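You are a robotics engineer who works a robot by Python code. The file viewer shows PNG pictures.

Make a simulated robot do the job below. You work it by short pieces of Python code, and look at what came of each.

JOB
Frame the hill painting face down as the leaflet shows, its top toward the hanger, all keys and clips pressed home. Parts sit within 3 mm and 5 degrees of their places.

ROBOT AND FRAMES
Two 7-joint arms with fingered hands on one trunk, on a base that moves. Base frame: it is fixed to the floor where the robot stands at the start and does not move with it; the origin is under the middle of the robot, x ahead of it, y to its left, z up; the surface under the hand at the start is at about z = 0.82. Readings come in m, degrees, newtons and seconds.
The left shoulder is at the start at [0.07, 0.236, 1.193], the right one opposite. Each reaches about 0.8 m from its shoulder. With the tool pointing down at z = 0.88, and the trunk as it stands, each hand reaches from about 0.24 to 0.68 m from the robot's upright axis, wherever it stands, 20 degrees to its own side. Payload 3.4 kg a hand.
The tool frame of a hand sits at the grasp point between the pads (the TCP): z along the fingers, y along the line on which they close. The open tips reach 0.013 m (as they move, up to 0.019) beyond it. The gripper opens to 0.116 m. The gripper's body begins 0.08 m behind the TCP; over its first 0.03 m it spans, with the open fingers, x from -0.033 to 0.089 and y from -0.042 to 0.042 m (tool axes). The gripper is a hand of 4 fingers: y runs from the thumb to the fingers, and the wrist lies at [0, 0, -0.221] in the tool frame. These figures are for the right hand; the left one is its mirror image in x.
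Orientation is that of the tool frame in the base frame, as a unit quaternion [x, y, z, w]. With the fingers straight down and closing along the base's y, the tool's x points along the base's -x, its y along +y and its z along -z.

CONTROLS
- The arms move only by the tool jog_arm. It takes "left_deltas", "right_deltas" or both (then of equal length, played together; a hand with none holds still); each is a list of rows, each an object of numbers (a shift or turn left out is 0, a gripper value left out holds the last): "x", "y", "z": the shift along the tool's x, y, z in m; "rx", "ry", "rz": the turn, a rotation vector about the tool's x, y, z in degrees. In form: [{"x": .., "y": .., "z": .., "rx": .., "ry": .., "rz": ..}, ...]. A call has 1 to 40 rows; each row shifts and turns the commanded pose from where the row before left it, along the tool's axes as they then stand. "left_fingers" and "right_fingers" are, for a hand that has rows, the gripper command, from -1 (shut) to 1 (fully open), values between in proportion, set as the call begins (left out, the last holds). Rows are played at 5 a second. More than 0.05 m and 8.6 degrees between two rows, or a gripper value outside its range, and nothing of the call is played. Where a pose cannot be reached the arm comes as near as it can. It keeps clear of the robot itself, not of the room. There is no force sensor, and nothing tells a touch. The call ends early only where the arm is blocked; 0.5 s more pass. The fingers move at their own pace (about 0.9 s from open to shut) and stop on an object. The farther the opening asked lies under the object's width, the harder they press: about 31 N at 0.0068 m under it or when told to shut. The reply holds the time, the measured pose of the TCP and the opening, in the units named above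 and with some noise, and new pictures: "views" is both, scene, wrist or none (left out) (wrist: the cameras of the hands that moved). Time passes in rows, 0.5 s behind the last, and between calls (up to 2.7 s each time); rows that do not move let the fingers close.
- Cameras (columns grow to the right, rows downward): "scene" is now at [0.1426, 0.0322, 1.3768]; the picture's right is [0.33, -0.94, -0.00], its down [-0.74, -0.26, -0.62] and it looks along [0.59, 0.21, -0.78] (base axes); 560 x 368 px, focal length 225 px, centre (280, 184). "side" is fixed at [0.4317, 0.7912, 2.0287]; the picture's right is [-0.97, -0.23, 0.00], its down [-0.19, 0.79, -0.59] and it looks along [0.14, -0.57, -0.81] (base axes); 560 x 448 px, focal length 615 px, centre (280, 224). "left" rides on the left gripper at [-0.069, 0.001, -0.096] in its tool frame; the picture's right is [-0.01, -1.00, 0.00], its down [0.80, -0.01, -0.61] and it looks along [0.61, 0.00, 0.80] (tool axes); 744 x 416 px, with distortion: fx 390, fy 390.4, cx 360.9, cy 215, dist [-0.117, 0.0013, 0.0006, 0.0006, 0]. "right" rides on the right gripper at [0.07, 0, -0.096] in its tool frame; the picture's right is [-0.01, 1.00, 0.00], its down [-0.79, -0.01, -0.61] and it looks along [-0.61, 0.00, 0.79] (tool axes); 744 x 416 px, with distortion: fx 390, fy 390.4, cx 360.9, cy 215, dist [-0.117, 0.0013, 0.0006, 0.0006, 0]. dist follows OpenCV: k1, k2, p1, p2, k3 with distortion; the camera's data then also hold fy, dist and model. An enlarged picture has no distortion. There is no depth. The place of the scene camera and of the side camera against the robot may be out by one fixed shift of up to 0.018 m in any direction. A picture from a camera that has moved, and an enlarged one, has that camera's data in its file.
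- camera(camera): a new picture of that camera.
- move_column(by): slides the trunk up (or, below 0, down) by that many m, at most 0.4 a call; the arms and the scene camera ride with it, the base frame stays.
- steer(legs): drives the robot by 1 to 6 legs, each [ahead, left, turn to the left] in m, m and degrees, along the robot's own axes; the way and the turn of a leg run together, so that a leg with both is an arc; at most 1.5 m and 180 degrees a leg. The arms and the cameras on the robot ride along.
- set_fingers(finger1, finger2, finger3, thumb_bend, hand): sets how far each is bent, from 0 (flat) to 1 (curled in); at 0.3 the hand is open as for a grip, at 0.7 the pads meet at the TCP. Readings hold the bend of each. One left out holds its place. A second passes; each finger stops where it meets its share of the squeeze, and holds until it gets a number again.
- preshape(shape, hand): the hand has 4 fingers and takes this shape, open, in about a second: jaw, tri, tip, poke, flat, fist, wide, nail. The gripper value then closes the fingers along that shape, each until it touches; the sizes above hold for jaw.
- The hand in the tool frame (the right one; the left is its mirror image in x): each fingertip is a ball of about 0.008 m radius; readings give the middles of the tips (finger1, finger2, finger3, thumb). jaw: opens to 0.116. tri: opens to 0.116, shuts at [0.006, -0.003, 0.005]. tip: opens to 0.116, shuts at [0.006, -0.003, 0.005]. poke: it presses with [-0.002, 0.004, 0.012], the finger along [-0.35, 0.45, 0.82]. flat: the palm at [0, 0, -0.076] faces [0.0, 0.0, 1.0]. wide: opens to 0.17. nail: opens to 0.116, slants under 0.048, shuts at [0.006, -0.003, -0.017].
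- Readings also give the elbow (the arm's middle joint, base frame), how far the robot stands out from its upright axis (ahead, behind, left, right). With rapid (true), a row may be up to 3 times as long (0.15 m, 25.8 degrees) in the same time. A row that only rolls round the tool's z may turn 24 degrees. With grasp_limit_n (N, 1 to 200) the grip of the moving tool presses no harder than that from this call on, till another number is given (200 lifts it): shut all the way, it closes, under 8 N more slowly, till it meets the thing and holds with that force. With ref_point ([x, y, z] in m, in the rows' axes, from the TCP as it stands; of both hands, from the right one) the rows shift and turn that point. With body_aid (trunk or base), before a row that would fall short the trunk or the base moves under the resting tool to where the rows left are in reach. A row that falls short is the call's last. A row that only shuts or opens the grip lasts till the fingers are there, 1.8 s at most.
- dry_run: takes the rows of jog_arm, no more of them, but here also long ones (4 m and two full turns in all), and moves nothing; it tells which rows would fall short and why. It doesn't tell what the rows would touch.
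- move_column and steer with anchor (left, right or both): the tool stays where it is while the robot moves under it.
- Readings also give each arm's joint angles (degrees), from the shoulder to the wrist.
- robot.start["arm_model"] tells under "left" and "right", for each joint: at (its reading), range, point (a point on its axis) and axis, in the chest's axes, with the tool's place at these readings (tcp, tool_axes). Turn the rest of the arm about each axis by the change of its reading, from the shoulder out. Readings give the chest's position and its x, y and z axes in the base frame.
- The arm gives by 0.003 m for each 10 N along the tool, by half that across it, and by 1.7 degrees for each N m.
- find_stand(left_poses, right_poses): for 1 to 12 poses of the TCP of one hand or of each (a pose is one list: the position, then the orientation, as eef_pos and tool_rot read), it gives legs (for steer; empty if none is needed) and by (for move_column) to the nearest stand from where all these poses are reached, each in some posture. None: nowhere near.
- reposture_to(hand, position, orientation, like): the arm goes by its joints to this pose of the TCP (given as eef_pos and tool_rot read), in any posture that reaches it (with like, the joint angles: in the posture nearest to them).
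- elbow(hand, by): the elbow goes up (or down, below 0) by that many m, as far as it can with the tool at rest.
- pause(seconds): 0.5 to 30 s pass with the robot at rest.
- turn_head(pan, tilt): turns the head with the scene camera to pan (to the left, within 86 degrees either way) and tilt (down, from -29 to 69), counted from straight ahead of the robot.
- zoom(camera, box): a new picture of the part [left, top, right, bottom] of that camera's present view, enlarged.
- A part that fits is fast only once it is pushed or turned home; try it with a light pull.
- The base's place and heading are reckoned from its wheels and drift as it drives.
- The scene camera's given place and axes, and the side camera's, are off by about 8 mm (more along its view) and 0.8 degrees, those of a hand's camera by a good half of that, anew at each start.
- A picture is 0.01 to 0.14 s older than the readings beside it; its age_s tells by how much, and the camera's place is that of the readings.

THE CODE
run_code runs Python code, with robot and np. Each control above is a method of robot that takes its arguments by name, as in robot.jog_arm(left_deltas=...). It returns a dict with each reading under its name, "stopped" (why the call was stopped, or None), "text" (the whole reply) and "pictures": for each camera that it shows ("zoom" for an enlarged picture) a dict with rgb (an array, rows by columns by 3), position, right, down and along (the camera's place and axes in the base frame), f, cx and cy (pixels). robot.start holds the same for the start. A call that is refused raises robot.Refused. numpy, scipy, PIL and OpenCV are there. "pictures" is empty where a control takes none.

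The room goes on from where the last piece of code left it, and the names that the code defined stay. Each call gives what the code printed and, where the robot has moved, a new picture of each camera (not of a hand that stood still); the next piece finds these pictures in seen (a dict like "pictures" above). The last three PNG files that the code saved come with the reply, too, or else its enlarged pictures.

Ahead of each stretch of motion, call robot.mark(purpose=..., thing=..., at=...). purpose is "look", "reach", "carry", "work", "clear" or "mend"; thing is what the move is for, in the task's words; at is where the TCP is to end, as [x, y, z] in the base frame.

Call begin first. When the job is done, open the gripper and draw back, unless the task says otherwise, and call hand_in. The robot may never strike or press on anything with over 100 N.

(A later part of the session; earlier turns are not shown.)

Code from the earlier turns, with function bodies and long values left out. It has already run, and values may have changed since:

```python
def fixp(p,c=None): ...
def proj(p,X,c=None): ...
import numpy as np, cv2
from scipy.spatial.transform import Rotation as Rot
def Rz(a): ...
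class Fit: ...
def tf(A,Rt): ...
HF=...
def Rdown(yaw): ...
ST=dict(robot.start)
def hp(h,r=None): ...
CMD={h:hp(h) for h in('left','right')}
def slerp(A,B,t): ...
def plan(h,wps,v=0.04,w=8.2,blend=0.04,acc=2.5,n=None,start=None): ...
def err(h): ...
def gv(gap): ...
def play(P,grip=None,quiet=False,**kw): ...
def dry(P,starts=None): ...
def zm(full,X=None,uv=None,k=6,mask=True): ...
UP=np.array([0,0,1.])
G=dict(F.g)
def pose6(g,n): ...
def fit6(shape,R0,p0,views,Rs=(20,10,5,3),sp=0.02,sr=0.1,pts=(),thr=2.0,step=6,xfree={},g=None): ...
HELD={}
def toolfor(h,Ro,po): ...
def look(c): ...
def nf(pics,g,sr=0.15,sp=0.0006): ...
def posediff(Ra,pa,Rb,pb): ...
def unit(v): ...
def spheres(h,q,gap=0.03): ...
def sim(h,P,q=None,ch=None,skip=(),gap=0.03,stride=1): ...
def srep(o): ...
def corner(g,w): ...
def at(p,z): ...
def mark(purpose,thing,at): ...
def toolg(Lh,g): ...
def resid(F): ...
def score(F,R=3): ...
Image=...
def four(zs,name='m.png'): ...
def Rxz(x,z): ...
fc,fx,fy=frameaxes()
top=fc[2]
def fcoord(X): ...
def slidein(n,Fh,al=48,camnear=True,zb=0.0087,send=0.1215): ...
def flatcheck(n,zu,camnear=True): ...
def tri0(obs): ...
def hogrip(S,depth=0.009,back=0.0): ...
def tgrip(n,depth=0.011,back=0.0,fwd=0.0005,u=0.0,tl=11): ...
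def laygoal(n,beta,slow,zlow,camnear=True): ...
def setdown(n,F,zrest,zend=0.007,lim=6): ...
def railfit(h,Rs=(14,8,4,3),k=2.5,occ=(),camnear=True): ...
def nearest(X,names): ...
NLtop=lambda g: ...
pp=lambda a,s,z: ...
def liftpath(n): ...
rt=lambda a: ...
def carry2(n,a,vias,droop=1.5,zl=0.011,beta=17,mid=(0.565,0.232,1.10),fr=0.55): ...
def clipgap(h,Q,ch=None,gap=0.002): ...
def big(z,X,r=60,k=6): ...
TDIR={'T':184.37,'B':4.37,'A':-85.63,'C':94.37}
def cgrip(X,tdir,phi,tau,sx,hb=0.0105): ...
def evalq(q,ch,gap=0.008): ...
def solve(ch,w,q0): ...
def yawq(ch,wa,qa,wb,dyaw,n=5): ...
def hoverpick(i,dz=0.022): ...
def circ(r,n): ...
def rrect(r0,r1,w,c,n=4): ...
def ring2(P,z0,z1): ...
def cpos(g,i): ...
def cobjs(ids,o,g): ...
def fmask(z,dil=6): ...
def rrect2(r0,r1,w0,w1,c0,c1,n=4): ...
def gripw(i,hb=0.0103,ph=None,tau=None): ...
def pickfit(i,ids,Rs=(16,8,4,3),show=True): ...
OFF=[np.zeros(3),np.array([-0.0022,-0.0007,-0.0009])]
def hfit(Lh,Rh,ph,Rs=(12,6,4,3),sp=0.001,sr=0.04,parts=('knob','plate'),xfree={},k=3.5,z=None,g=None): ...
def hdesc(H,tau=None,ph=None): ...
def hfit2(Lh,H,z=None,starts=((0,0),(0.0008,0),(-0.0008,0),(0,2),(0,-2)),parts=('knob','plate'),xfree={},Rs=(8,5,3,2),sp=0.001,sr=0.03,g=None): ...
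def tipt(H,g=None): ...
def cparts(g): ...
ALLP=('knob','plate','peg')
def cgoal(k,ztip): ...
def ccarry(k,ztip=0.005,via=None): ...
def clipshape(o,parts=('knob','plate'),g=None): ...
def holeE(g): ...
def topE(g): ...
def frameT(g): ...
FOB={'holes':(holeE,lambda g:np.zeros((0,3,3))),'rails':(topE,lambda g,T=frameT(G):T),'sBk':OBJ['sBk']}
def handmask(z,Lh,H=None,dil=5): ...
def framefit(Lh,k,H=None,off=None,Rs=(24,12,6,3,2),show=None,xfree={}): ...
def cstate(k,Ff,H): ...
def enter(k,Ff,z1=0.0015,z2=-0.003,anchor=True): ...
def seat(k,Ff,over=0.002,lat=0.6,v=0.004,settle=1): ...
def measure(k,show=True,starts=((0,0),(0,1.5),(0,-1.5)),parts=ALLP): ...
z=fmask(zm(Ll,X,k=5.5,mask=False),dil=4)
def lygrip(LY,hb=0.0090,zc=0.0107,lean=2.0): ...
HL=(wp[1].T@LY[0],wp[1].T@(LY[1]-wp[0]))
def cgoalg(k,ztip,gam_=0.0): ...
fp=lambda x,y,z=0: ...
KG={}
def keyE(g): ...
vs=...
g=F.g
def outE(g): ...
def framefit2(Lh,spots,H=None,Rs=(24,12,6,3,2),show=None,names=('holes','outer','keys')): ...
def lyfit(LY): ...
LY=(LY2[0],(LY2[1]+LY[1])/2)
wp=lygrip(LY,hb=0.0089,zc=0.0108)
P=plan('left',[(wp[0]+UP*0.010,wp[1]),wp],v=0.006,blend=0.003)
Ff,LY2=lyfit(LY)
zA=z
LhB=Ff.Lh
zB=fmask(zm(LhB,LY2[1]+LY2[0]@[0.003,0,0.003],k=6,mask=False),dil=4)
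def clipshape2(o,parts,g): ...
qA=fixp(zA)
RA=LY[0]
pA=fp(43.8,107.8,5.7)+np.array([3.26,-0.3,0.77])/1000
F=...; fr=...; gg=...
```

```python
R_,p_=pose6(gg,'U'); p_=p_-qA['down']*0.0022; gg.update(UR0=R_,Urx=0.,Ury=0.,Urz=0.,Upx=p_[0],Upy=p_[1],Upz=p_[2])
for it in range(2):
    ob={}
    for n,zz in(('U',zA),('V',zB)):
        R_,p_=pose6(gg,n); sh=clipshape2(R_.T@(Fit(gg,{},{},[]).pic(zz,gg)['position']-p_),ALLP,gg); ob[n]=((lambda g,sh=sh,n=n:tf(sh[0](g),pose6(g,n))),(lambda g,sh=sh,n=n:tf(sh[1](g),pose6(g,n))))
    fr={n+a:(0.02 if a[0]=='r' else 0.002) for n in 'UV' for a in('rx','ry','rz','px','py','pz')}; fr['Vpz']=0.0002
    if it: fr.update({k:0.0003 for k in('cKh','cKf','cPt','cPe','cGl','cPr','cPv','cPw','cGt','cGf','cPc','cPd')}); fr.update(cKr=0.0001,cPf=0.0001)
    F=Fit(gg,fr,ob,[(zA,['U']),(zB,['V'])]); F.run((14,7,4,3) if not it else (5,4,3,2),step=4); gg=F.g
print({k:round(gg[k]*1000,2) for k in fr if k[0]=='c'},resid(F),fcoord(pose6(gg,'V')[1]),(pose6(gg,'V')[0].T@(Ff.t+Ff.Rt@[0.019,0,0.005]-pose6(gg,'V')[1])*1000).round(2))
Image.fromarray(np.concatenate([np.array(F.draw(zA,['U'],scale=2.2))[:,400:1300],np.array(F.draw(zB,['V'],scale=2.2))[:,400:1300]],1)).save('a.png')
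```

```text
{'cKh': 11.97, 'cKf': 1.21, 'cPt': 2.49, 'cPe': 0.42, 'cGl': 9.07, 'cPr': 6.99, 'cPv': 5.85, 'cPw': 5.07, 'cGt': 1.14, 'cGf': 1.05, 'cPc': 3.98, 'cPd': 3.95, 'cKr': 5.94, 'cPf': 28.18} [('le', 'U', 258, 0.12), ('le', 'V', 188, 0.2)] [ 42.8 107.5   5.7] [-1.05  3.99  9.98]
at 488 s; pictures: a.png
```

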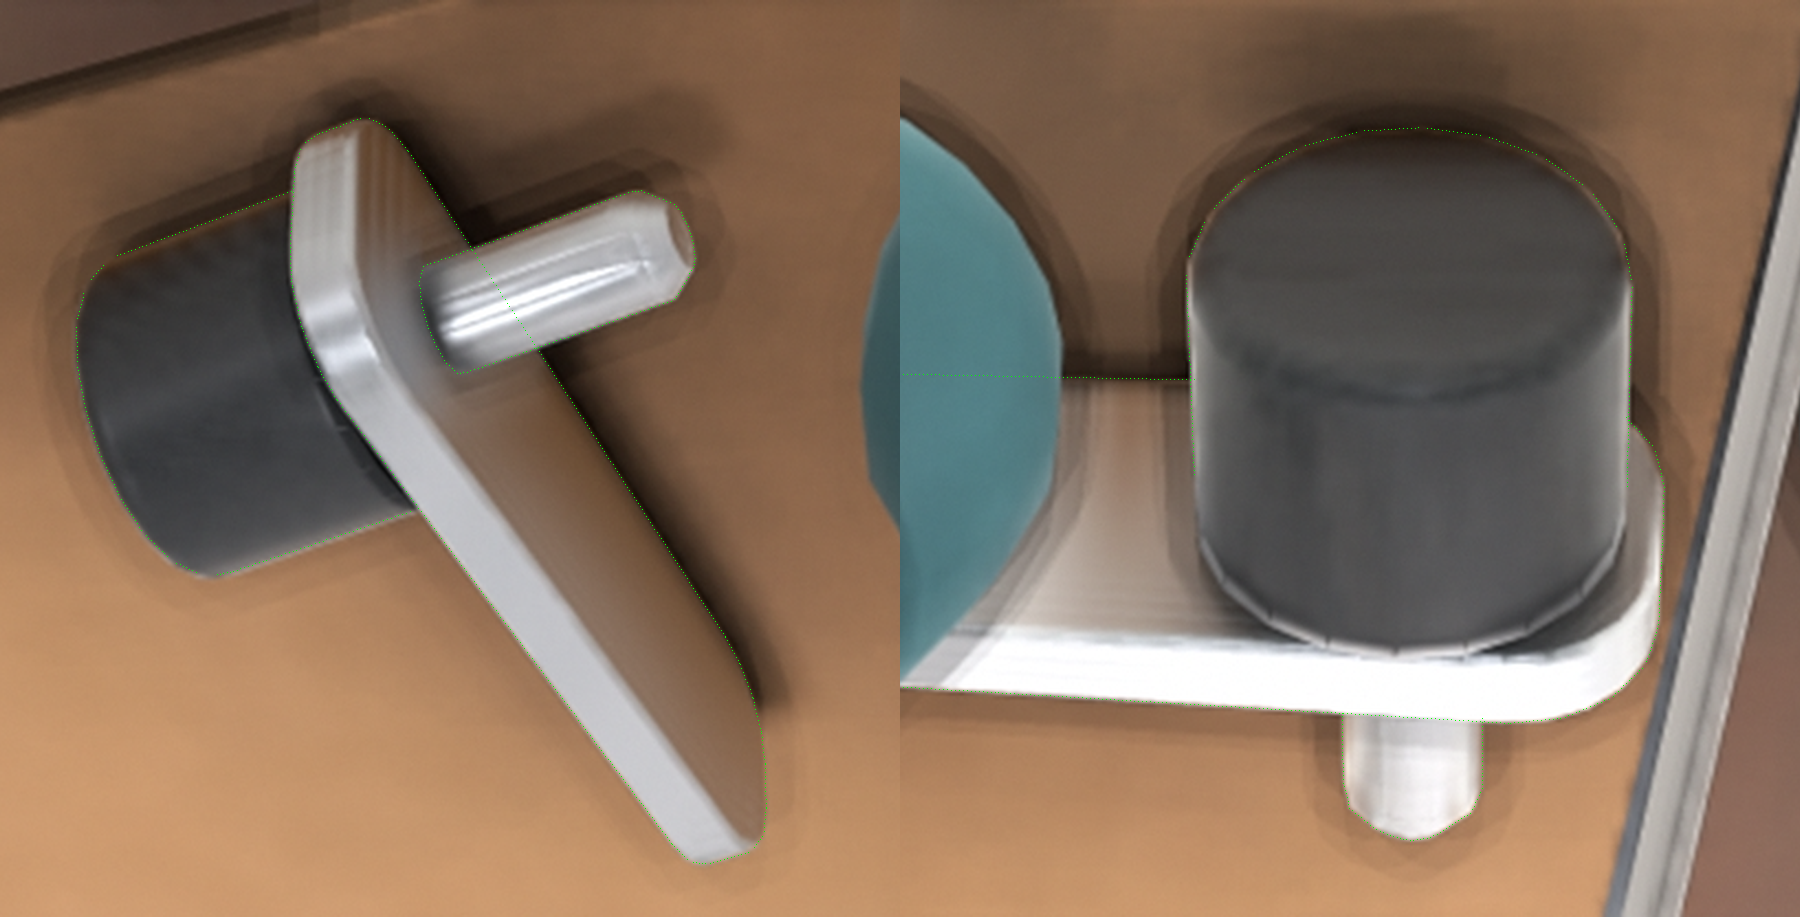

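```python
G.update({k:gg[k] for k in fr if k[0]=='c'}); G.update(cK0=0.0025,cP0=0.0); ZB=0.8365; clipshape_old=clipshape
def clipshape(o,parts=('knob','plate'),g=None):
    E,T=clipshape_old(o,parts,g); T0=T(None)*[0.97,0.97,0.97]; return E,(lambda g_:T0)
LY=pose6(gg,'V'); p,Rm=CMD['left']; w=(p+LY[0][:,0]*0.0007-UP*0.0008,Rm)
play({'left':[w]*4},{'left':gv(0.006)},quiet=True,grasp_limit_n=8); print(err('left'),ST['left_fingertips'],ST['time_s'])
Ll=look('left'); H=(Ff.Rt.T@LY[0],Ff.Rt.T@(LY[1]-Ff.t-LY[0][:,0]*0.0007+UP*0.0005))
def ldesc(H,sx=0.019): return 'ball in clip',(H[0].T@(np.array([sx,0,0.005])-H[1])*1000).round(2),'turn vs plan',np.degrees(Rot.from_matrix(HL[0].T@H[0]).as_rotvec()).round(1)
Fh=hfit2(Ll,H,parts=ALLP,Rs=(14,7,4,3,2),starts=((0,0),(0.001,0),(-0.001,0))); print(*ldesc(Fh.H),[round(f_.sc) for f_ in Fh.all],resid(Fh)); Image.fromarray(np.array(Fh.draw(Fh.z,['H'],scale=2))).save('a.png')
```

```text
(array([2.2331, 1.0258, 0.5921]), array([-0.0178,  0.1902, -0.0843])) [[-0.0192, 0.0091, 0.0037], [0.0184, 0.0109, 0.0048], [0.0187, -0.0109, 0.0049], [-0.0186, -0.0104, 0.0053]] 489.2
ball in clip [-0.14  4.2  10.77] turn vs plan [0.3 1.6 1.4] [40, 40, 40] [('le', 'H', 47, 0.2)]
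at 489 s; pictures: scene, left, side, t.png, a.png
```

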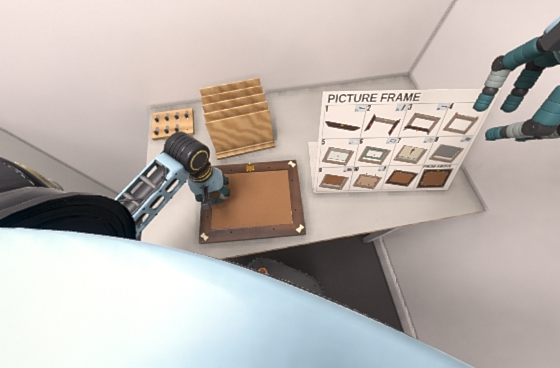

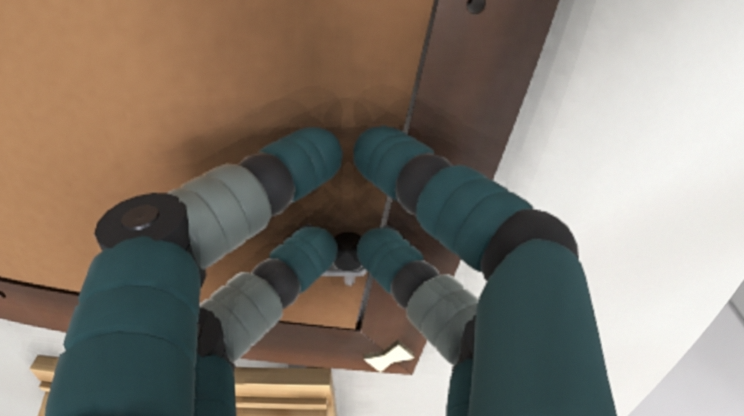

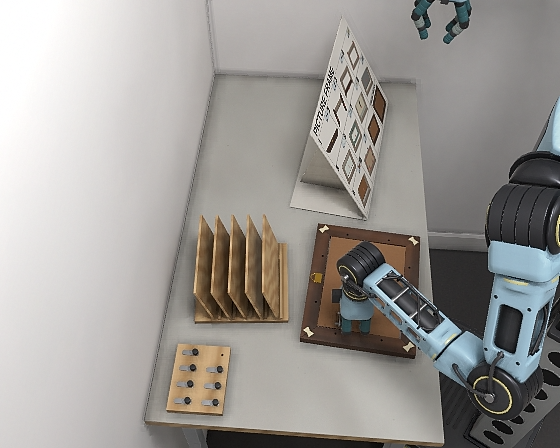

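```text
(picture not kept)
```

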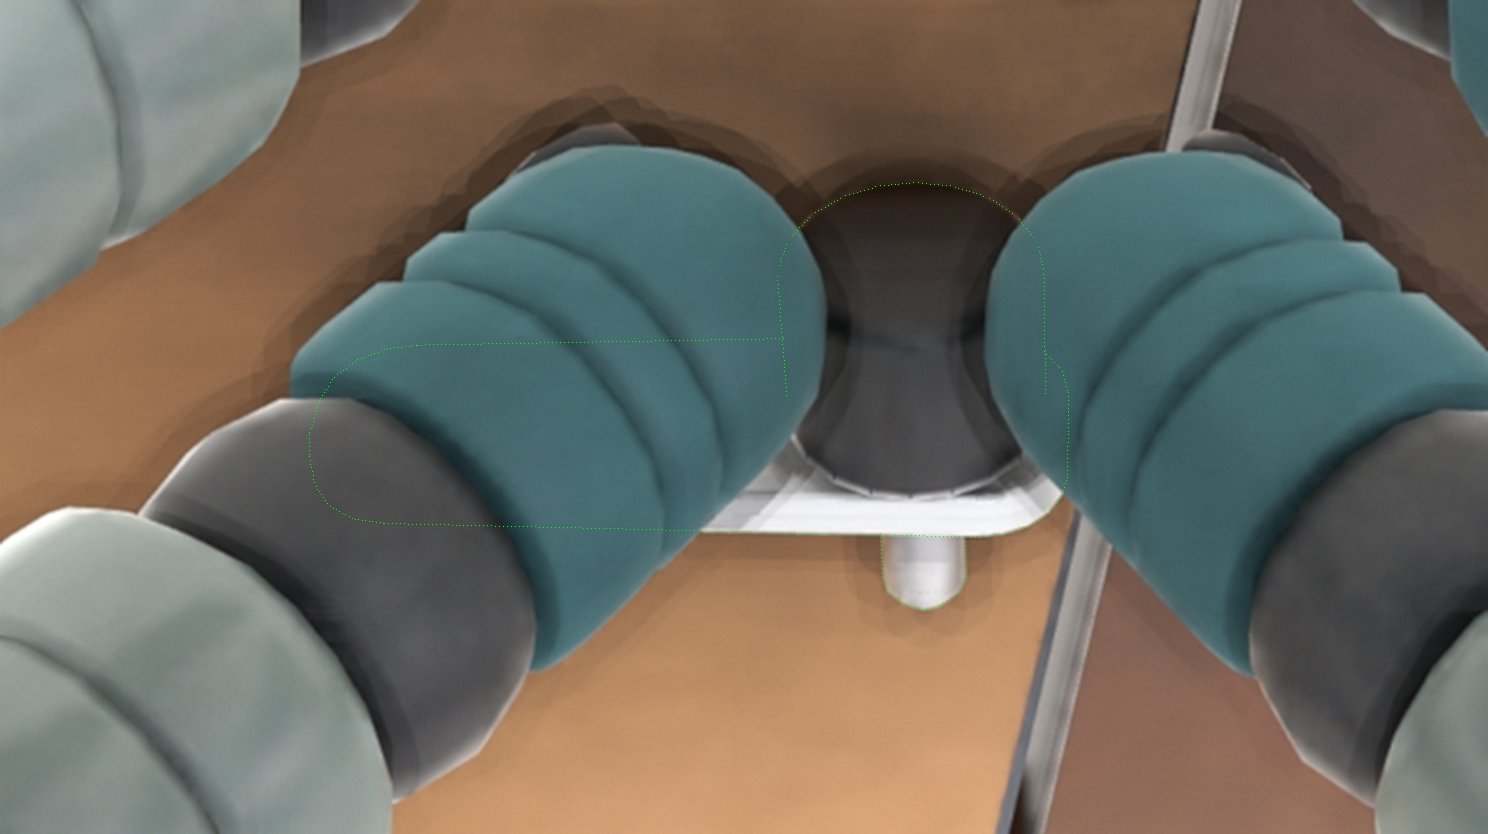

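```python
p,Rm=CMD['left']; H0=Fh.H
play({'left':[(p,Rm),(p,Rm),(p+UP*0.002,Rm),(p+UP*0.0045,Rm),(p+UP*0.0045,Rm)]},quiet=True,grasp_limit_n=4); print(err('left'),ST['left_fingertips'],ST['time_s'])
Ll=look('left'); Fh=hfit2(Ll,H0,parts=ALLP,Rs=(20,10,5,3,2),starts=((0,0),(0.001,0),(-0.001,0))); print(*ldesc(Fh.H),[round(f_.sc) for f_ in Fh.all],resid(Fh))
four([np.array(Fh.draw(Fh.z,['H'],scale=1)),big(zm(look('side'),LY[1],mask=False),LY[1],r=60,k=5)])
```

```text
(array([2.0313, 0.9295, 0.7921]), array([-0.0178,  0.1902, -0.0843])) [[-0.0199, 0.0114, 0.0045], [0.0184, 0.0109, 0.0048], [0.0187, -0.0109, 0.0049], [-0.0189, -0.0107, 0.0049]] 490.5
ball in clip [-0.21  4.21 10.79] turn vs plan [0.3 1.6 1.4] [4, 2, 2] [('le', 'H', 12, 0.93)]
at 490 s; pictures: scene, left, side, t.png, m.png
```

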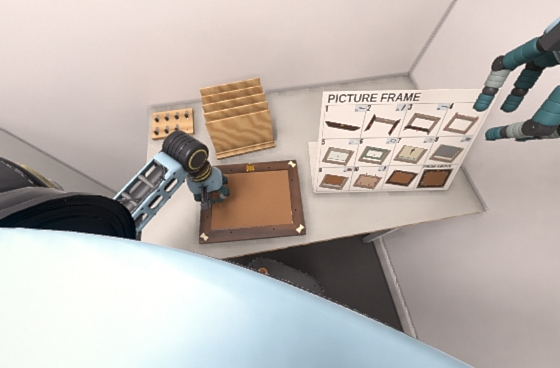

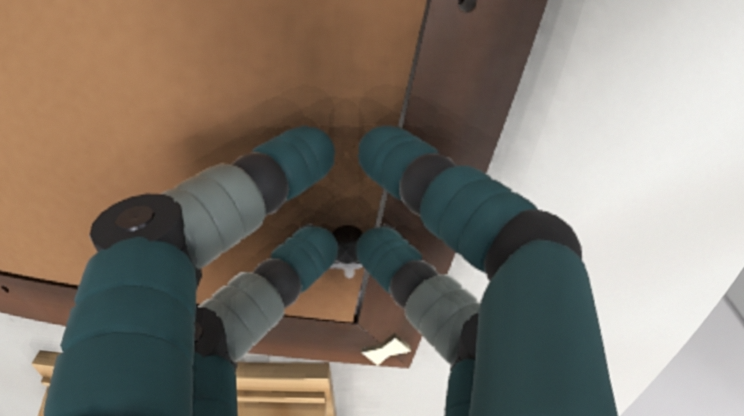

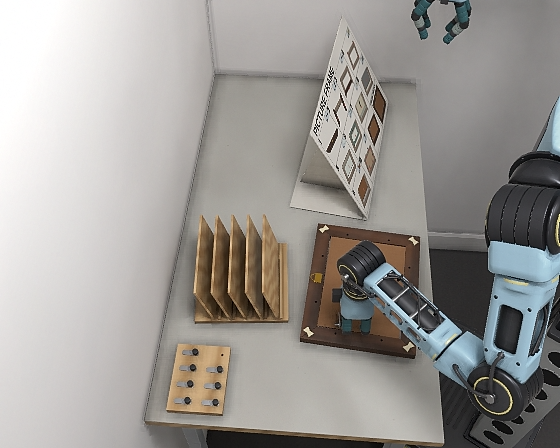

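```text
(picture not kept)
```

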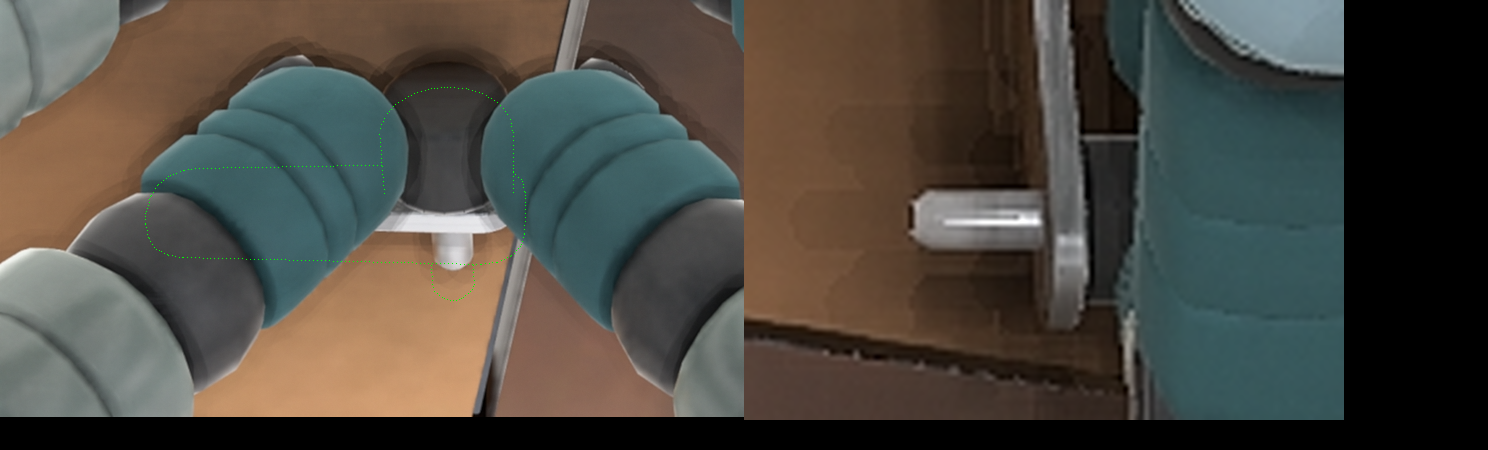

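```python
def tgrip2(LY,hb=0.0085,xc=0.019,lean=3.0):
    R0,p0=LY; a=unit(R0[:,0]*[1,1,0]); Rm=Rxz(a,-UP)@Rot.from_rotvec([0,np.radians(lean),0]).as_matrix(); X=at(p0+R0@[xc,0,0.00125],top+hb)
    return X-Rm@[-0.019,0,0.005],Rm
LYe=(LY[0],LY[1]+fx*0.0007); wt=tgrip2(LYe); print([fcoord(wt[0]+wt[1]@[s,0,0.005]) for s in(-0.019,0.019)])
HT=(wt[1].T@LYe[0],wt[1].T@(LYe[1]-wt[0]))
def hoclip(X,tdir,inc): return Rz(np.radians(tdir))@Rot.from_rotvec([np.radians(inc),0,0]).as_matrix(),X
def ongrip(C_,phi,tau,sx,h,hb=0.0100):
    """tool pose for a pinch of the knob of a clip at pose C_; the hand's camera behind the clip"""
    R0=Rdown(phi+(180 if h=='left' else 0)); Rm=R0@Rot.from_rotvec([0,-np.sign(sx)*np.radians(tau),0]).as_matrix(); Rm=C_[0]@Rm
    return C_[1]+C_[0][:,2]*hb-Rm@[sx,0,0.005],Rm
p,Rm=CMD['left']; P1=plan('left',[(p+UP*0.012,Rm),(wt[0]+UP*0.02,wt[1]),wt],v=0.03,blend=0.008)
for X,td,inc in[(fp(-10,-10,45),4.4,25),(fp(0,0,50),4.4,35),(fp(0,-20,50),25,30)]:
    C_=hoclip(X,td,inc); HELD['left']=HT; wg=toolfor('left',*C_); P2=plan('left',[(wt[0]+UP*0.04,wt[1]),wg],start=wt); o=sim('left',P1+P2,gap=0.004); print('giver',wg[0].round(3),len(P2),srep(o),dry({'left':P1+P2}))
    for ph,ta in((20,0),):
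        wr=ongrip(C_,ph,ta,-0.019,'right'); P3=plan('right',[(wr[0]-wr[1][:,2]*0.06,wr[1]),wr]); 
        for k in('B1','C2','C1'):
            wi=ongrip((Rz(np.radians(TDIR[k[0]])),HF[k](G)),ph,ta,-0.019,'right'); P4=plan('right',[(wi[0]+UP*0.04,wi[1]),wi],start=wr); o2=sim('right',P3+P4,gap=0.01); print('   taker',k,len(P3),len(P4),srep(o2),o2['Q'][len(P3)-1].round(0),dry({'right':P3+P4})[:150])
    print('   side finger in clip axes',[(C_[0].T@(wr[0]+wr[1]@[-0.019,s*0.043,-0.035]-C_[1])*1000).round(0) for s in(1,-1)])
```

```text
[array([44.7, 88.5,  8.5]), array([49.8, 50.9, 10.5])]
giver [0.45  0.065 0.89 ] 16 ({'e': 0.0, 'lim': 18.299, 'dP': 0.08, 'table': 0.028}, [-35.0, 15.0, 14.0, 105.0, 92.0, -63.0, -98.0]) every row is in reach
   taker B1 15 7 ({'e': 0.0, 'self': 0.05, 'lim': 10.195, 'table': 0.057}, [79.0, -13.0, -129.0, 96.0, 73.0, -56.0, -19.0]) [  74.   -2. -115.   85.   88.  -42.  -50.] every row is in reach
   taker C2 15 15 ({'e': 0.0, 'lim': 15.725, 'leaf': 0.038, 'table': 0.057}, [81.0, -2.0, -127.0, 89.0, 80.0, -54.0, -129.0]) [  74.   -2. -115.   85.   88.  -42.  -50.] every row is in reach
   taker C1 15 15 ({'e': 0.0, 'lim': 11.925, 'leaf': -0.016, 'leafback': 0.069, 'table': 0.057}, [73.0, -11.0, -120.0, 58.0, 89.0, -59.0, -153.0]) [  74.   -2. -115.   85.   88.  -42.  -50.] every row is in reach
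   side finger in clip axes [array([-15.,  40.,  50.]), array([ 15., -40.,  50.])]
giver [0.459 0.075 0.897] 15 ({'e': 0.0, 'lim': 18.299, 'dP': 0.08, 'table': 0.043}, [-35.0, 18.0, 15.0, 113.0, 79.0, -63.0, -85.0]) every row is in reach
   taker B1 15 8 ({'e': 0.0, 'self': 0.05, 'lim': 8.308, 'table': 0.057}, [81.0, -15.0, -130.0, 96.0, 75.0, -54.0, -18.0]) [  69.    2. -112.   83.   97.  -37.  -64.] every row is in reach
   taker C2 15 15 ({'e': 0.0, 'lim': 15.716, 'leaf': 0.038, 'table': 0.057}, [80.0, -2.0, -126.0, 89.0, 79.0, -54.0, -130.0]) [  69.    2. -112.   83.   97.  -37.  -64.] every row is in reach
   taker C1 15 15 ({'e': 0.0, 'lim': 12.015, 'leaf': -0.016, 'leafback': 0.069, 'table': 0.057}, [73.0, -11.0, -119.0, 58.0, 89.0, -60.0, -153.0]) [  69.    2. -112.   83.   97.  -37.  -64.] every row is in reach
   side finger in clip axes [array([-15.,  40.,  50.]), array([ 15., -40.,  50.])]
giver [0.455 0.068 0.896] 18 ({'e': 0.0, 'lim': 18.299, 'dP': 0.08, 'table': 0.038}, [-45.0, 4.0, 14.0, 118.0, 77.0, -46.0, -85.0]) every row is in reach
   taker B1 15 8 ({'e': 0.0, 'self': 0.05, 'lim': 7.701, 'leaf': 0.059, 'table': 0.057}, [82.0, -15.0, -131.0, 96.0, 76.0, -53.0, -18.0]) [  70.   -3. -109.   71.  106.  -54.  -92.] every row is in reach
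   taker C2 15 13 ({'e': 0.0, 'lim': 15.617, 'leaf': 0.038, 'table': 0.057}, [80.0, -2.0, -126.0, 89.0, 79.0, -55.0, -130.0]) [  70.   -3. -109.   71.  106.  -54.  -92.] every row is in reach
   taker C1 15 13 ({'e': 0.0, 'lim': 11.946, 'leaf': -0.016, 'leafback': 0.069, 'table': 0.058}, [73.0, -11.0, -120.0, 58.0, 89.0, -60.0, -153.0]) [  70.   -3. -109.   71.  106.  -54.  -92.] every row is in reach
   side finger in clip axes [array([-15.,  40.,  50.]), array([ 15., -40.,  50.])]
at 490 s; pictures: scene, side
```

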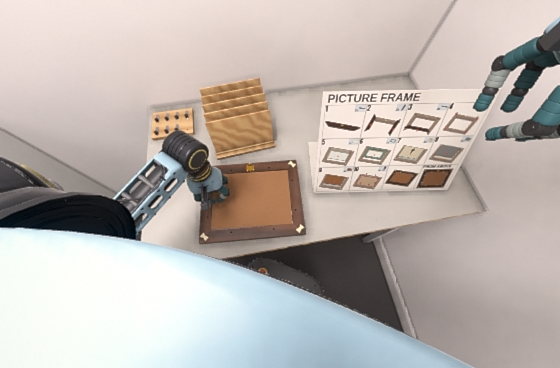

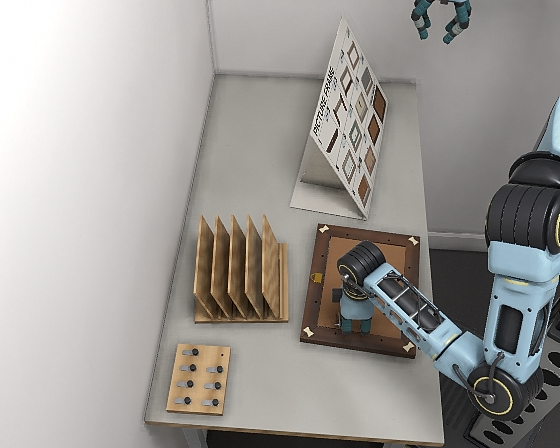

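```python
CMD['left']=(CMD['left'][0]+np.array([0,0.0009,0.0007]),CMD['left'][1]); p,Rm=CMD['left']; mark('mend','clip (pick it up by the tongue)',wt[0])
P=[(p+UP*0.001,Rm)]+plan('left',[(p+UP*0.014,Rm),(wt[0]+UP*0.028,wt[1]),(wt[0]+UP*0.014,wt[1])],v=0.03,blend=0.006,start=(p+UP*0.001,Rm)); print(len(P),dry({'left':P}))
play({'left':P+[P[-1]]},{'left':gv(0.011)},quiet=True,grasp_limit_n=12); print(err('left'),ST['left_fingertips'],ST['time_s'])
def lyfit2(LY,Rs=(20,10,5,3,2)):
    Ll=look('left'); Ff=framefit2(Ll,[(fp(48,132),3),(fp(104,130),3.5),(fp(-48,130),3),(fp(105,50),3),(fp(0,140),3),(fp(-100,-60),3)])
    z=fmask(zm(Ll,LY[1]+LY[0]@[0.006,0,0.002],k=4.5,mask=False),dil=4); o=Fit(Ff.gN,{},{},[]).pic(z,Ff.gN)['position']; best=None
    for dx in(0,0.001,-0.001):
        R0,p0=LY; sh=clipshape(R0.T@(o-p0),ALLP); Fc,pose_=fit6(sh,R0,p0+fx*dx,[z],Rs,sp=[0.002,0.002,0.0002],sr=[0.01,0.01,0.08],g=Ff.gN,step=4); Fc.sc=score(Fc); Fc.pose=pose_
        if best is None or Fc.sc>best.sc: best=Fc
    Fc=best; R0,p0=Fc.pose
    print('clip',fcoord(p0),R0[:,0].round(3),resid(Fc),'ball in clip',(R0.T@(Ff.t+Ff.Rt@[-0.019,0,0.005]-p0)*1000).round(2),'ball',fcoord(Ff.t+Ff.Rt@[-0.019,0,0.005]))
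    four([np.array(Fc.draw(z,['H'],scale=1))]+[np.array(Ff.draw(z_,nn+['rails'],scale=1)) for z_,nn in Ff.vs[:3]]); return Ff,(R0,p0)
Ff,LY2=lyfit2(LYe)
```

```text
16 every row is in reach
(array([ 1.3446, -0.8461, -0.0596]), array([-0.4241, -0.021 ,  0.1119])) [[-0.019, 0.0128, 0.0053], [0.0182, 0.013, 0.0057], [0.019, -0.014, 0.0045], [-0.0193, -0.0138, 0.005]] 494.0
true-cmd [-1.33 -1.44  0.5 ] [-0.33 -0.06  0.2 ] true-read [-2.68 -0.59  0.56] [ 0.1  -0.04  0.09] [('o', 9, 1.57), ('k', 86, 0.18), ('o', 8, 0.59), ('o', 21, 0.03)] sd [np.float64(0.29), np.float64(0.12), np.float64(0.24)]
clip [ 43.1 107.9   5.8] [ 0.253 -0.967 -0.032] [('le', 'H', 175, 0.22)] ball in clip [19.88 17.86  3.22] ball [43.2 87.2 22.9]
at 494 s; pictures: scene, left, side, t.png, m.png
```

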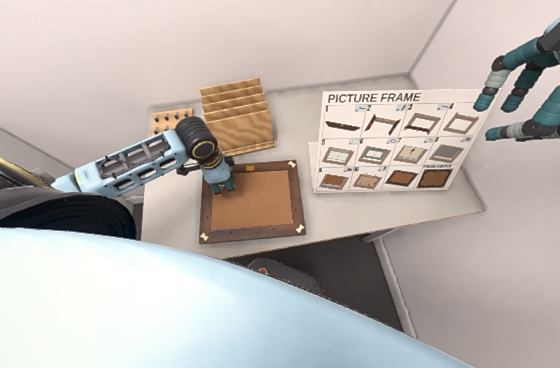

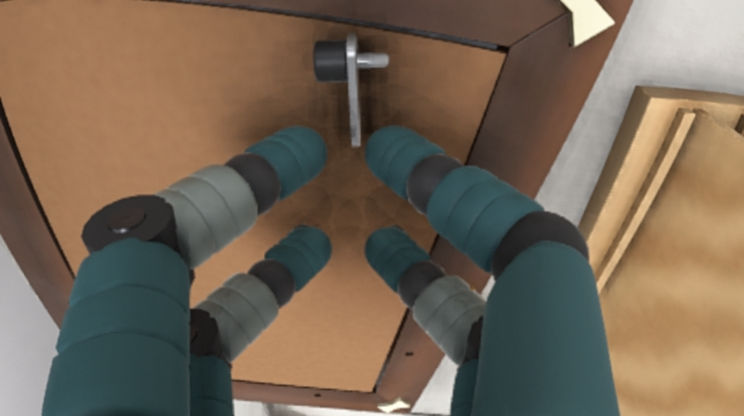

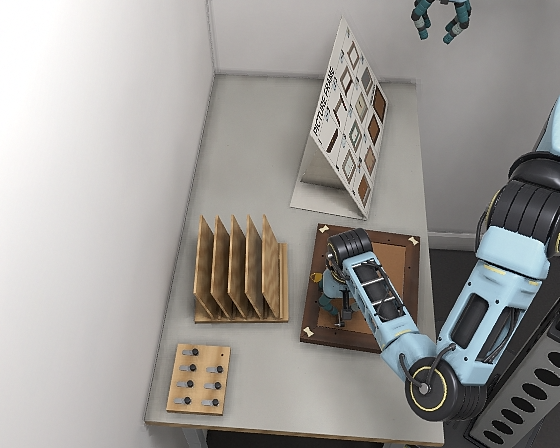

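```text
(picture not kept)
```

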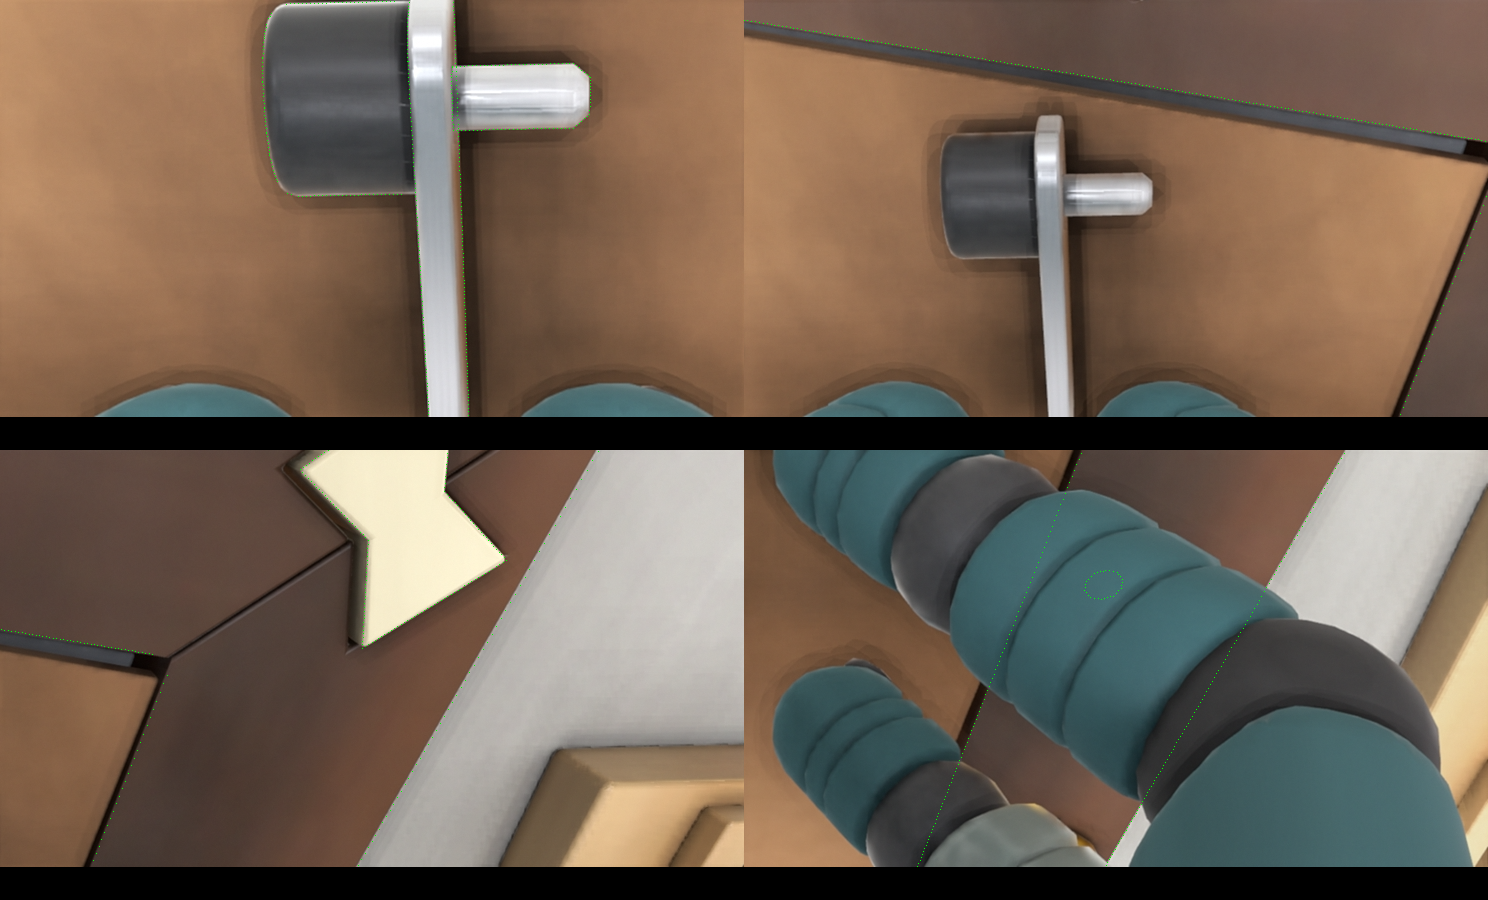

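```python
LY=LY2; CMD['left']=(Ff.t,Ff.Rt); wt=tgrip2(LY,hb=0.0078,xc=0.018)
P=plan('left',[(wt[0]+UP*0.010,wt[1]),wt],v=0.006,blend=0.003); play({'left':P+[wt]},quiet=True); print(len(P),err('left'),ST['left_fingertips'],ST['time_s'])
Ff,LY2=lyfit2(LY,Rs=(10,5,3,2))
```

```text
6 (array([ 2.9066,  1.6157, -0.8596]), array([ 0.1141,  0.1791, -0.0963])) [[-0.019, 0.0128, 0.0053], [0.0182, 0.013, 0.0057], [0.019, -0.014, 0.0045], [-0.0193, -0.0138, 0.005]] 495.6
true-cmd [ 0.89  0.43 -0.13] [ 0.11  0.1  -0.03] true-read [-2.02 -1.19  0.73] [-0.   -0.08  0.07] [('h', 30, 0.59), ('o', 7, 2.77), ('k', 129, 0.28), ('o', 3, 2.3), ('h', 8, 0.41), ('o', 28, 0.05)] sd [np.float64(0.09), np.float64(0.04), np.float64(0.09)]
clip [ 43.2 108.    5.7] [ 0.252 -0.967 -0.032] [('le', 'H', 181, 0.13)] ball in clip [17.73  2.56  0.23] ball [46.  90.4  7.7]
at 496 s; pictures: scene, left, side, t.png, m.png
```

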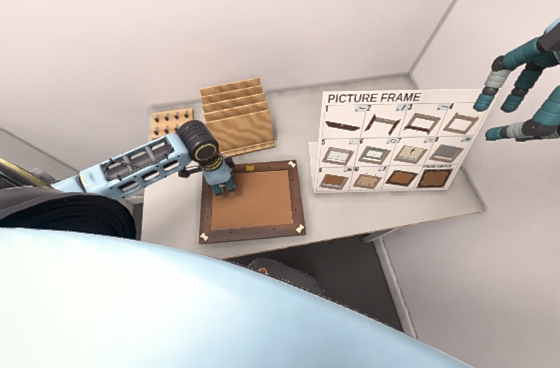

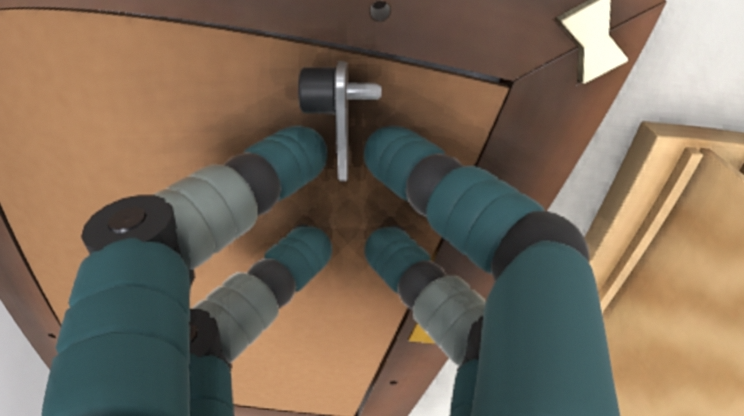

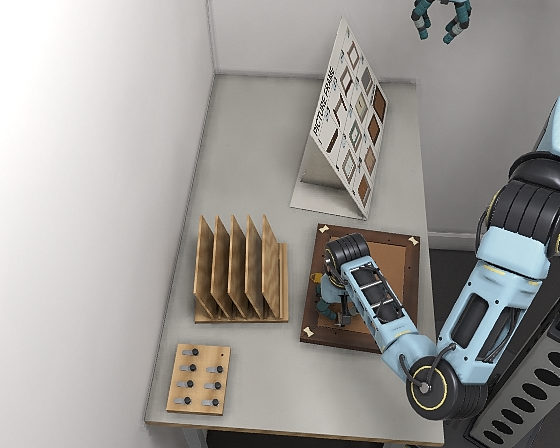

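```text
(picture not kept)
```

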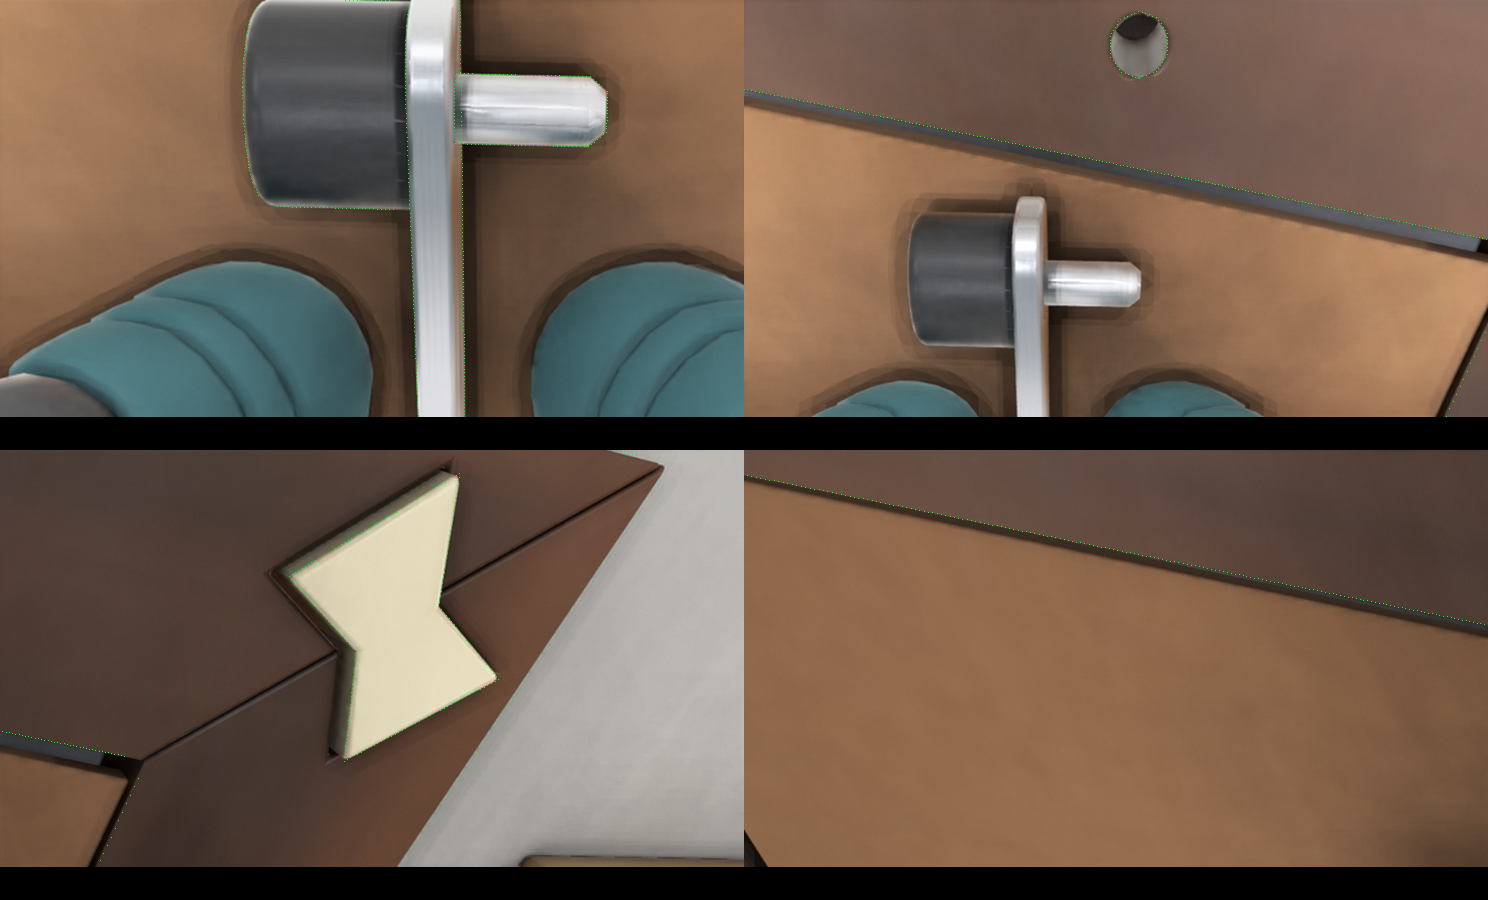

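```python
p,Rm=CMD['left']; w=(p+LY2[0][:,2]*0.0008,Rm)
play({'left':[w]*5},{'left':-1},quiet=True,grasp_limit_n=14); print(err('left'),ST['left_fingertips'],ST['time_s'])
play({'left':plan('left',[(w[0]+UP*0.009,Rm)],v=0.005)},quiet=True); print(err('left'),ST['left_fingertips'],ST['time_s'])
Ll=look('left'); H=(Ff.Rt.T@LY2[0],Ff.Rt.T@(LY2[1]-Ff.t-LY2[0][:,2]*0.001))
def tdesc(H): return 'ball in clip',(H[0].T@(np.array([-0.019,0,0.005])-H[1])*1000).round(2),'turn vs plan',np.degrees(Rot.from_matrix(HT[0].T@H[0]).as_rotvec()).round(1)
zz=fmask(zm(Ll,Ll['tcp']+Ll['Rt']@(H[1]+H[0]@[0.003,0,0.002]),k=4,mask=False),dil=4)
Fh=hfit2(Ll,H,z=zz,parts=ALLP,Rs=(24,12,6,3,2),sp=0.002,sr=0.06,starts=((0,0),(0.001,0),(-0.001,0))); print(*tdesc(Fh.H),[round(f_.sc) for f_ in Fh.all],resid(Fh)); Image.fromarray(np.array(Fh.draw(Fh.z,['H'],scale=1.5))).save('a.png')
```

```text
(array([ 3.3898,  2.3224, -0.8417]), array([-0.0444,  0.1579, -0.1881])) [[-0.0196, 0.0067, 0.0037], [0.0186, 0.0046, 0.0041], [0.0187, -0.0046, 0.0034], [-0.0188, -0.0054, 0.0037]] 496.9
(array([ 2.8009,  2.9333, -0.5417]), array([-0.1152,  0.0679, -0.1863])) [[-0.0196, 0.0067, 0.0037], [0.0186, 0.0046, 0.0041], [0.0187, -0.0046, 0.0034], [-0.0188, -0.0054, 0.0037]] 498.2
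ball in clip [17.05  2.87  0.58] turn vs plan [ 0.6  1.3 -0.2] [142, 142, 141] [('le', 'H', 168, 0.26)]
at 498 s; pictures: scene, left, side, t.png, a.png
```

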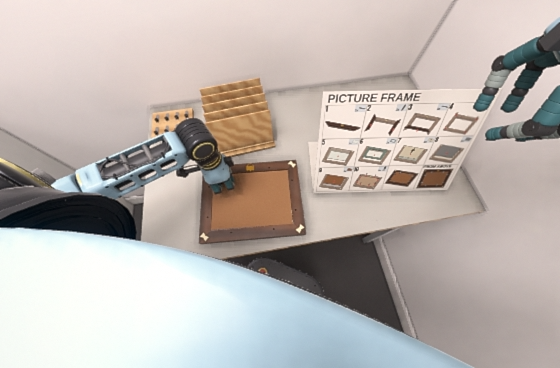

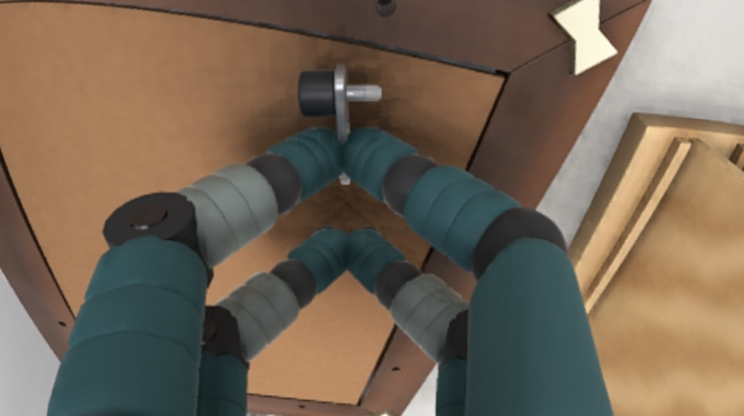

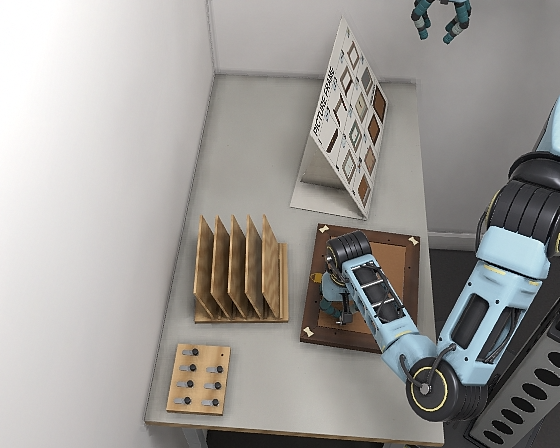

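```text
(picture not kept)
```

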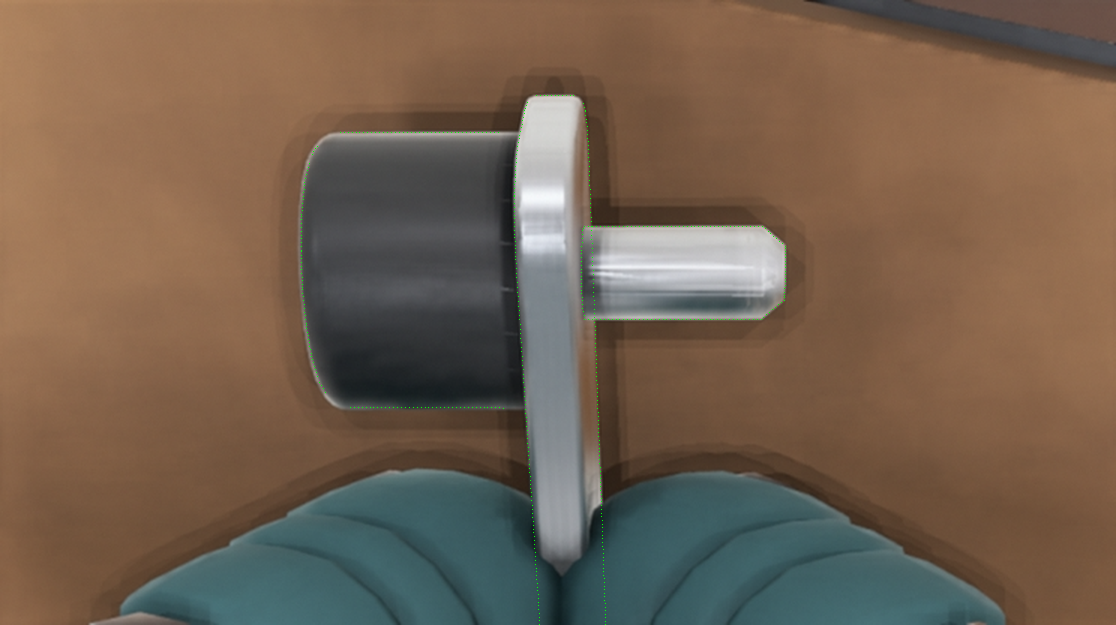

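```python
HELD['left']=Fh.H; C_=hoclip(fp(0,-10,50),20,30); wg=toolfor('left',*C_); p,Rm=CMD['left']
PL=plan('left',[(p+UP*0.03,slerp(Rm,wg[1],0.1)),wg],v=0.03,blend=0.02)
wr=ongrip(C_,20,0,-0.019,'right',hb=0.009); pre=(wr[0]-wr[1][:,2]*0.020,wr[1]); pr,Rr=CMD['right']; print(pr,wr[0])
PR=plan('right',[(wr[0]-wr[1][:,2]*0.10+UP*0.03,slerp(Rr,wr[1],0.85)),pre],v=0.035,blend=0.04,n=len(PL)+3)
oL=sim('left',PL,gap=0.002); oR=sim('right',PR,gap=0.018); print(len(PL),len(PR),srep(oL),srep(oR),dry({'left':PL,'right':PR}))
def twogap(qL,qR,gl=0.002,gr=0.018):
    A,B=spheres('left',qL,gl),spheres('right',qR,gr); D=np.linalg.norm(A[:,None,:3]-B[None,:,:3],axis=2)-A[:,3,None]-B[None,:,3]; return round(D.min(),3),np.unravel_index(D.argmin(),D.shape)
print([twogap(oL['Q'][min(i,len(PL)-1)],oR['Q'][i])[0] for i in range(len(PR))]); o3=sim('right',PR+[wr],gap=0.018); print(twogap(oL['Q'][-1],o3['Q'][-1])); print(oR['Q'][::3].round(0)); print(np.array([p for p,_ in PR])[::3].round(3))
```

```text
[ 0.3837 -0.3032  1.2479] [0.411  0.0366 0.899 ]
16 19 ({'e': 0.0, 'lim': 21.062, 'table': 0.037}, [-43.0, 9.0, 15.0, 116.0, 82.0, -49.0, -89.0]) ({'e': 0.0, 'lim': 15.416, 'leaf': 0.073}, [73.0, -1.0, -110.0, 77.0, 106.0, -51.0, -84.0]) every row is in reach
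[np.float64(0.398), np.float64(0.388), np.float64(0.374), np.float64(0.36), np.float64(0.346), np.float64(0.326), np.float64(0.294), np.float64(0.262), np.float64(0.232), np.float64(0.202), np.float64(0.172), np.float64(0.141), np.float64(0.108), np.float64(0.076), np.float64(0.046), np.float64(0.023), np.float64(0.011), np.float64(0.015), np.float64(0.013)]
(np.float64(0.006), (np.int64(16), np.int64(16)))
[[ 115.   48.  -92.  111.  112. -100. -135.]
 [ 110.   40.  -94.  110.  113.  -92. -121.]
 [ 104.   30.  -97.  107.  112.  -83. -107.]
 [  97.   20. -100.  101.  111.  -73.  -96.]
 [  89.    9. -103.   92.  110.  -65.  -88.]
 [  79.    2. -107.   83.  107.  -56.  -84.]
 [  73.   -1. -110.   77.  106.  -51.  -84.]]
[[ 0.384 -0.299  1.244]
 [ 0.393 -0.241  1.198]
 [ 0.403 -0.173  1.144]
 [ 0.414 -0.105  1.09 ]
 [ 0.424 -0.036  1.036]
 [ 0.421  0.009  0.964]
 [ 0.414  0.027  0.916]]
at 498 s; pictures: scene, side
```

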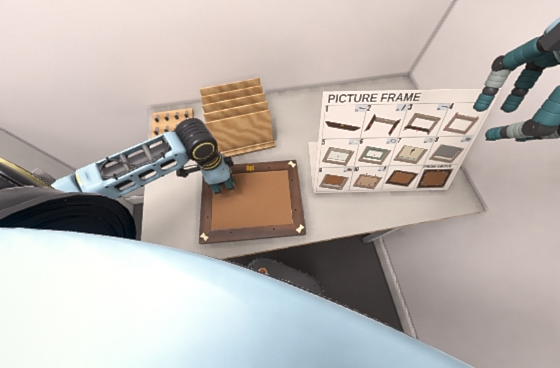

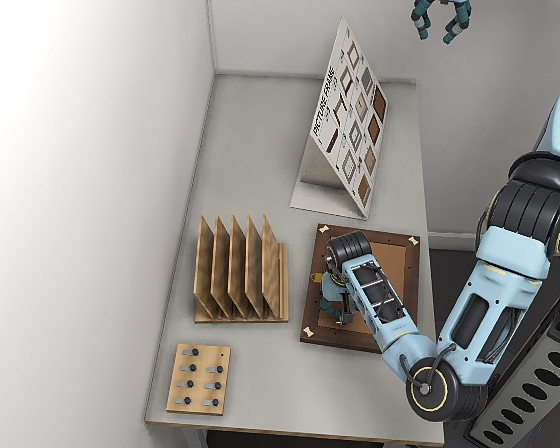

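```python
PR=plan('right',[(wr[0]-wr[1][:,2]*0.10+UP*0.03,slerp(Rr,wr[1],0.85)),pre],v=0.035,blend=0.04,n=len(PL)+5)
print(dry({'left':PL,'right':PR+[wr]})); mark('mend','clip (pass it upright to the right hand)',wr[0])
play({'left':PL,'right':PR+[PR[-1]]},{'right':gv(0.019)},quiet=True); print(err('left'),err('right'),ST['left_fingertips'],ST['right_fingertips'],ST['time_s'])
Ll=look('left'); Lr=look('right'); X=C_[1]
four([zm(Lr,X,k=3,mask=False),zm(Ll,X,k=2,mask=False),zm(look('side'),X,mask=False),zm(look('scene'),X,mask=False)])
```

```text
every row is in reach
(array([ 2.3157,  1.2514, -0.279 ]), array([-0.0864, -0.0255, -0.2156])) (array([-2.4169,  1.4551,  1.4323]), array([-0.0821, -0.0487, -0.0917])) [[-0.0196, 0.0067, 0.0037], [0.0186, 0.0046, 0.0041], [0.0187, -0.0046, 0.0034], [-0.0188, -0.0054, 0.0037]] [[0.0194, 0.017, 0.0051], [-0.0191, 0.0171, 0.0051], [-0.0192, -0.0172, 0.0048], [0.019, -0.0175, 0.0054]] 502.8
at 503 s; pictures: scene, right, left, side, t.png, m.png
```

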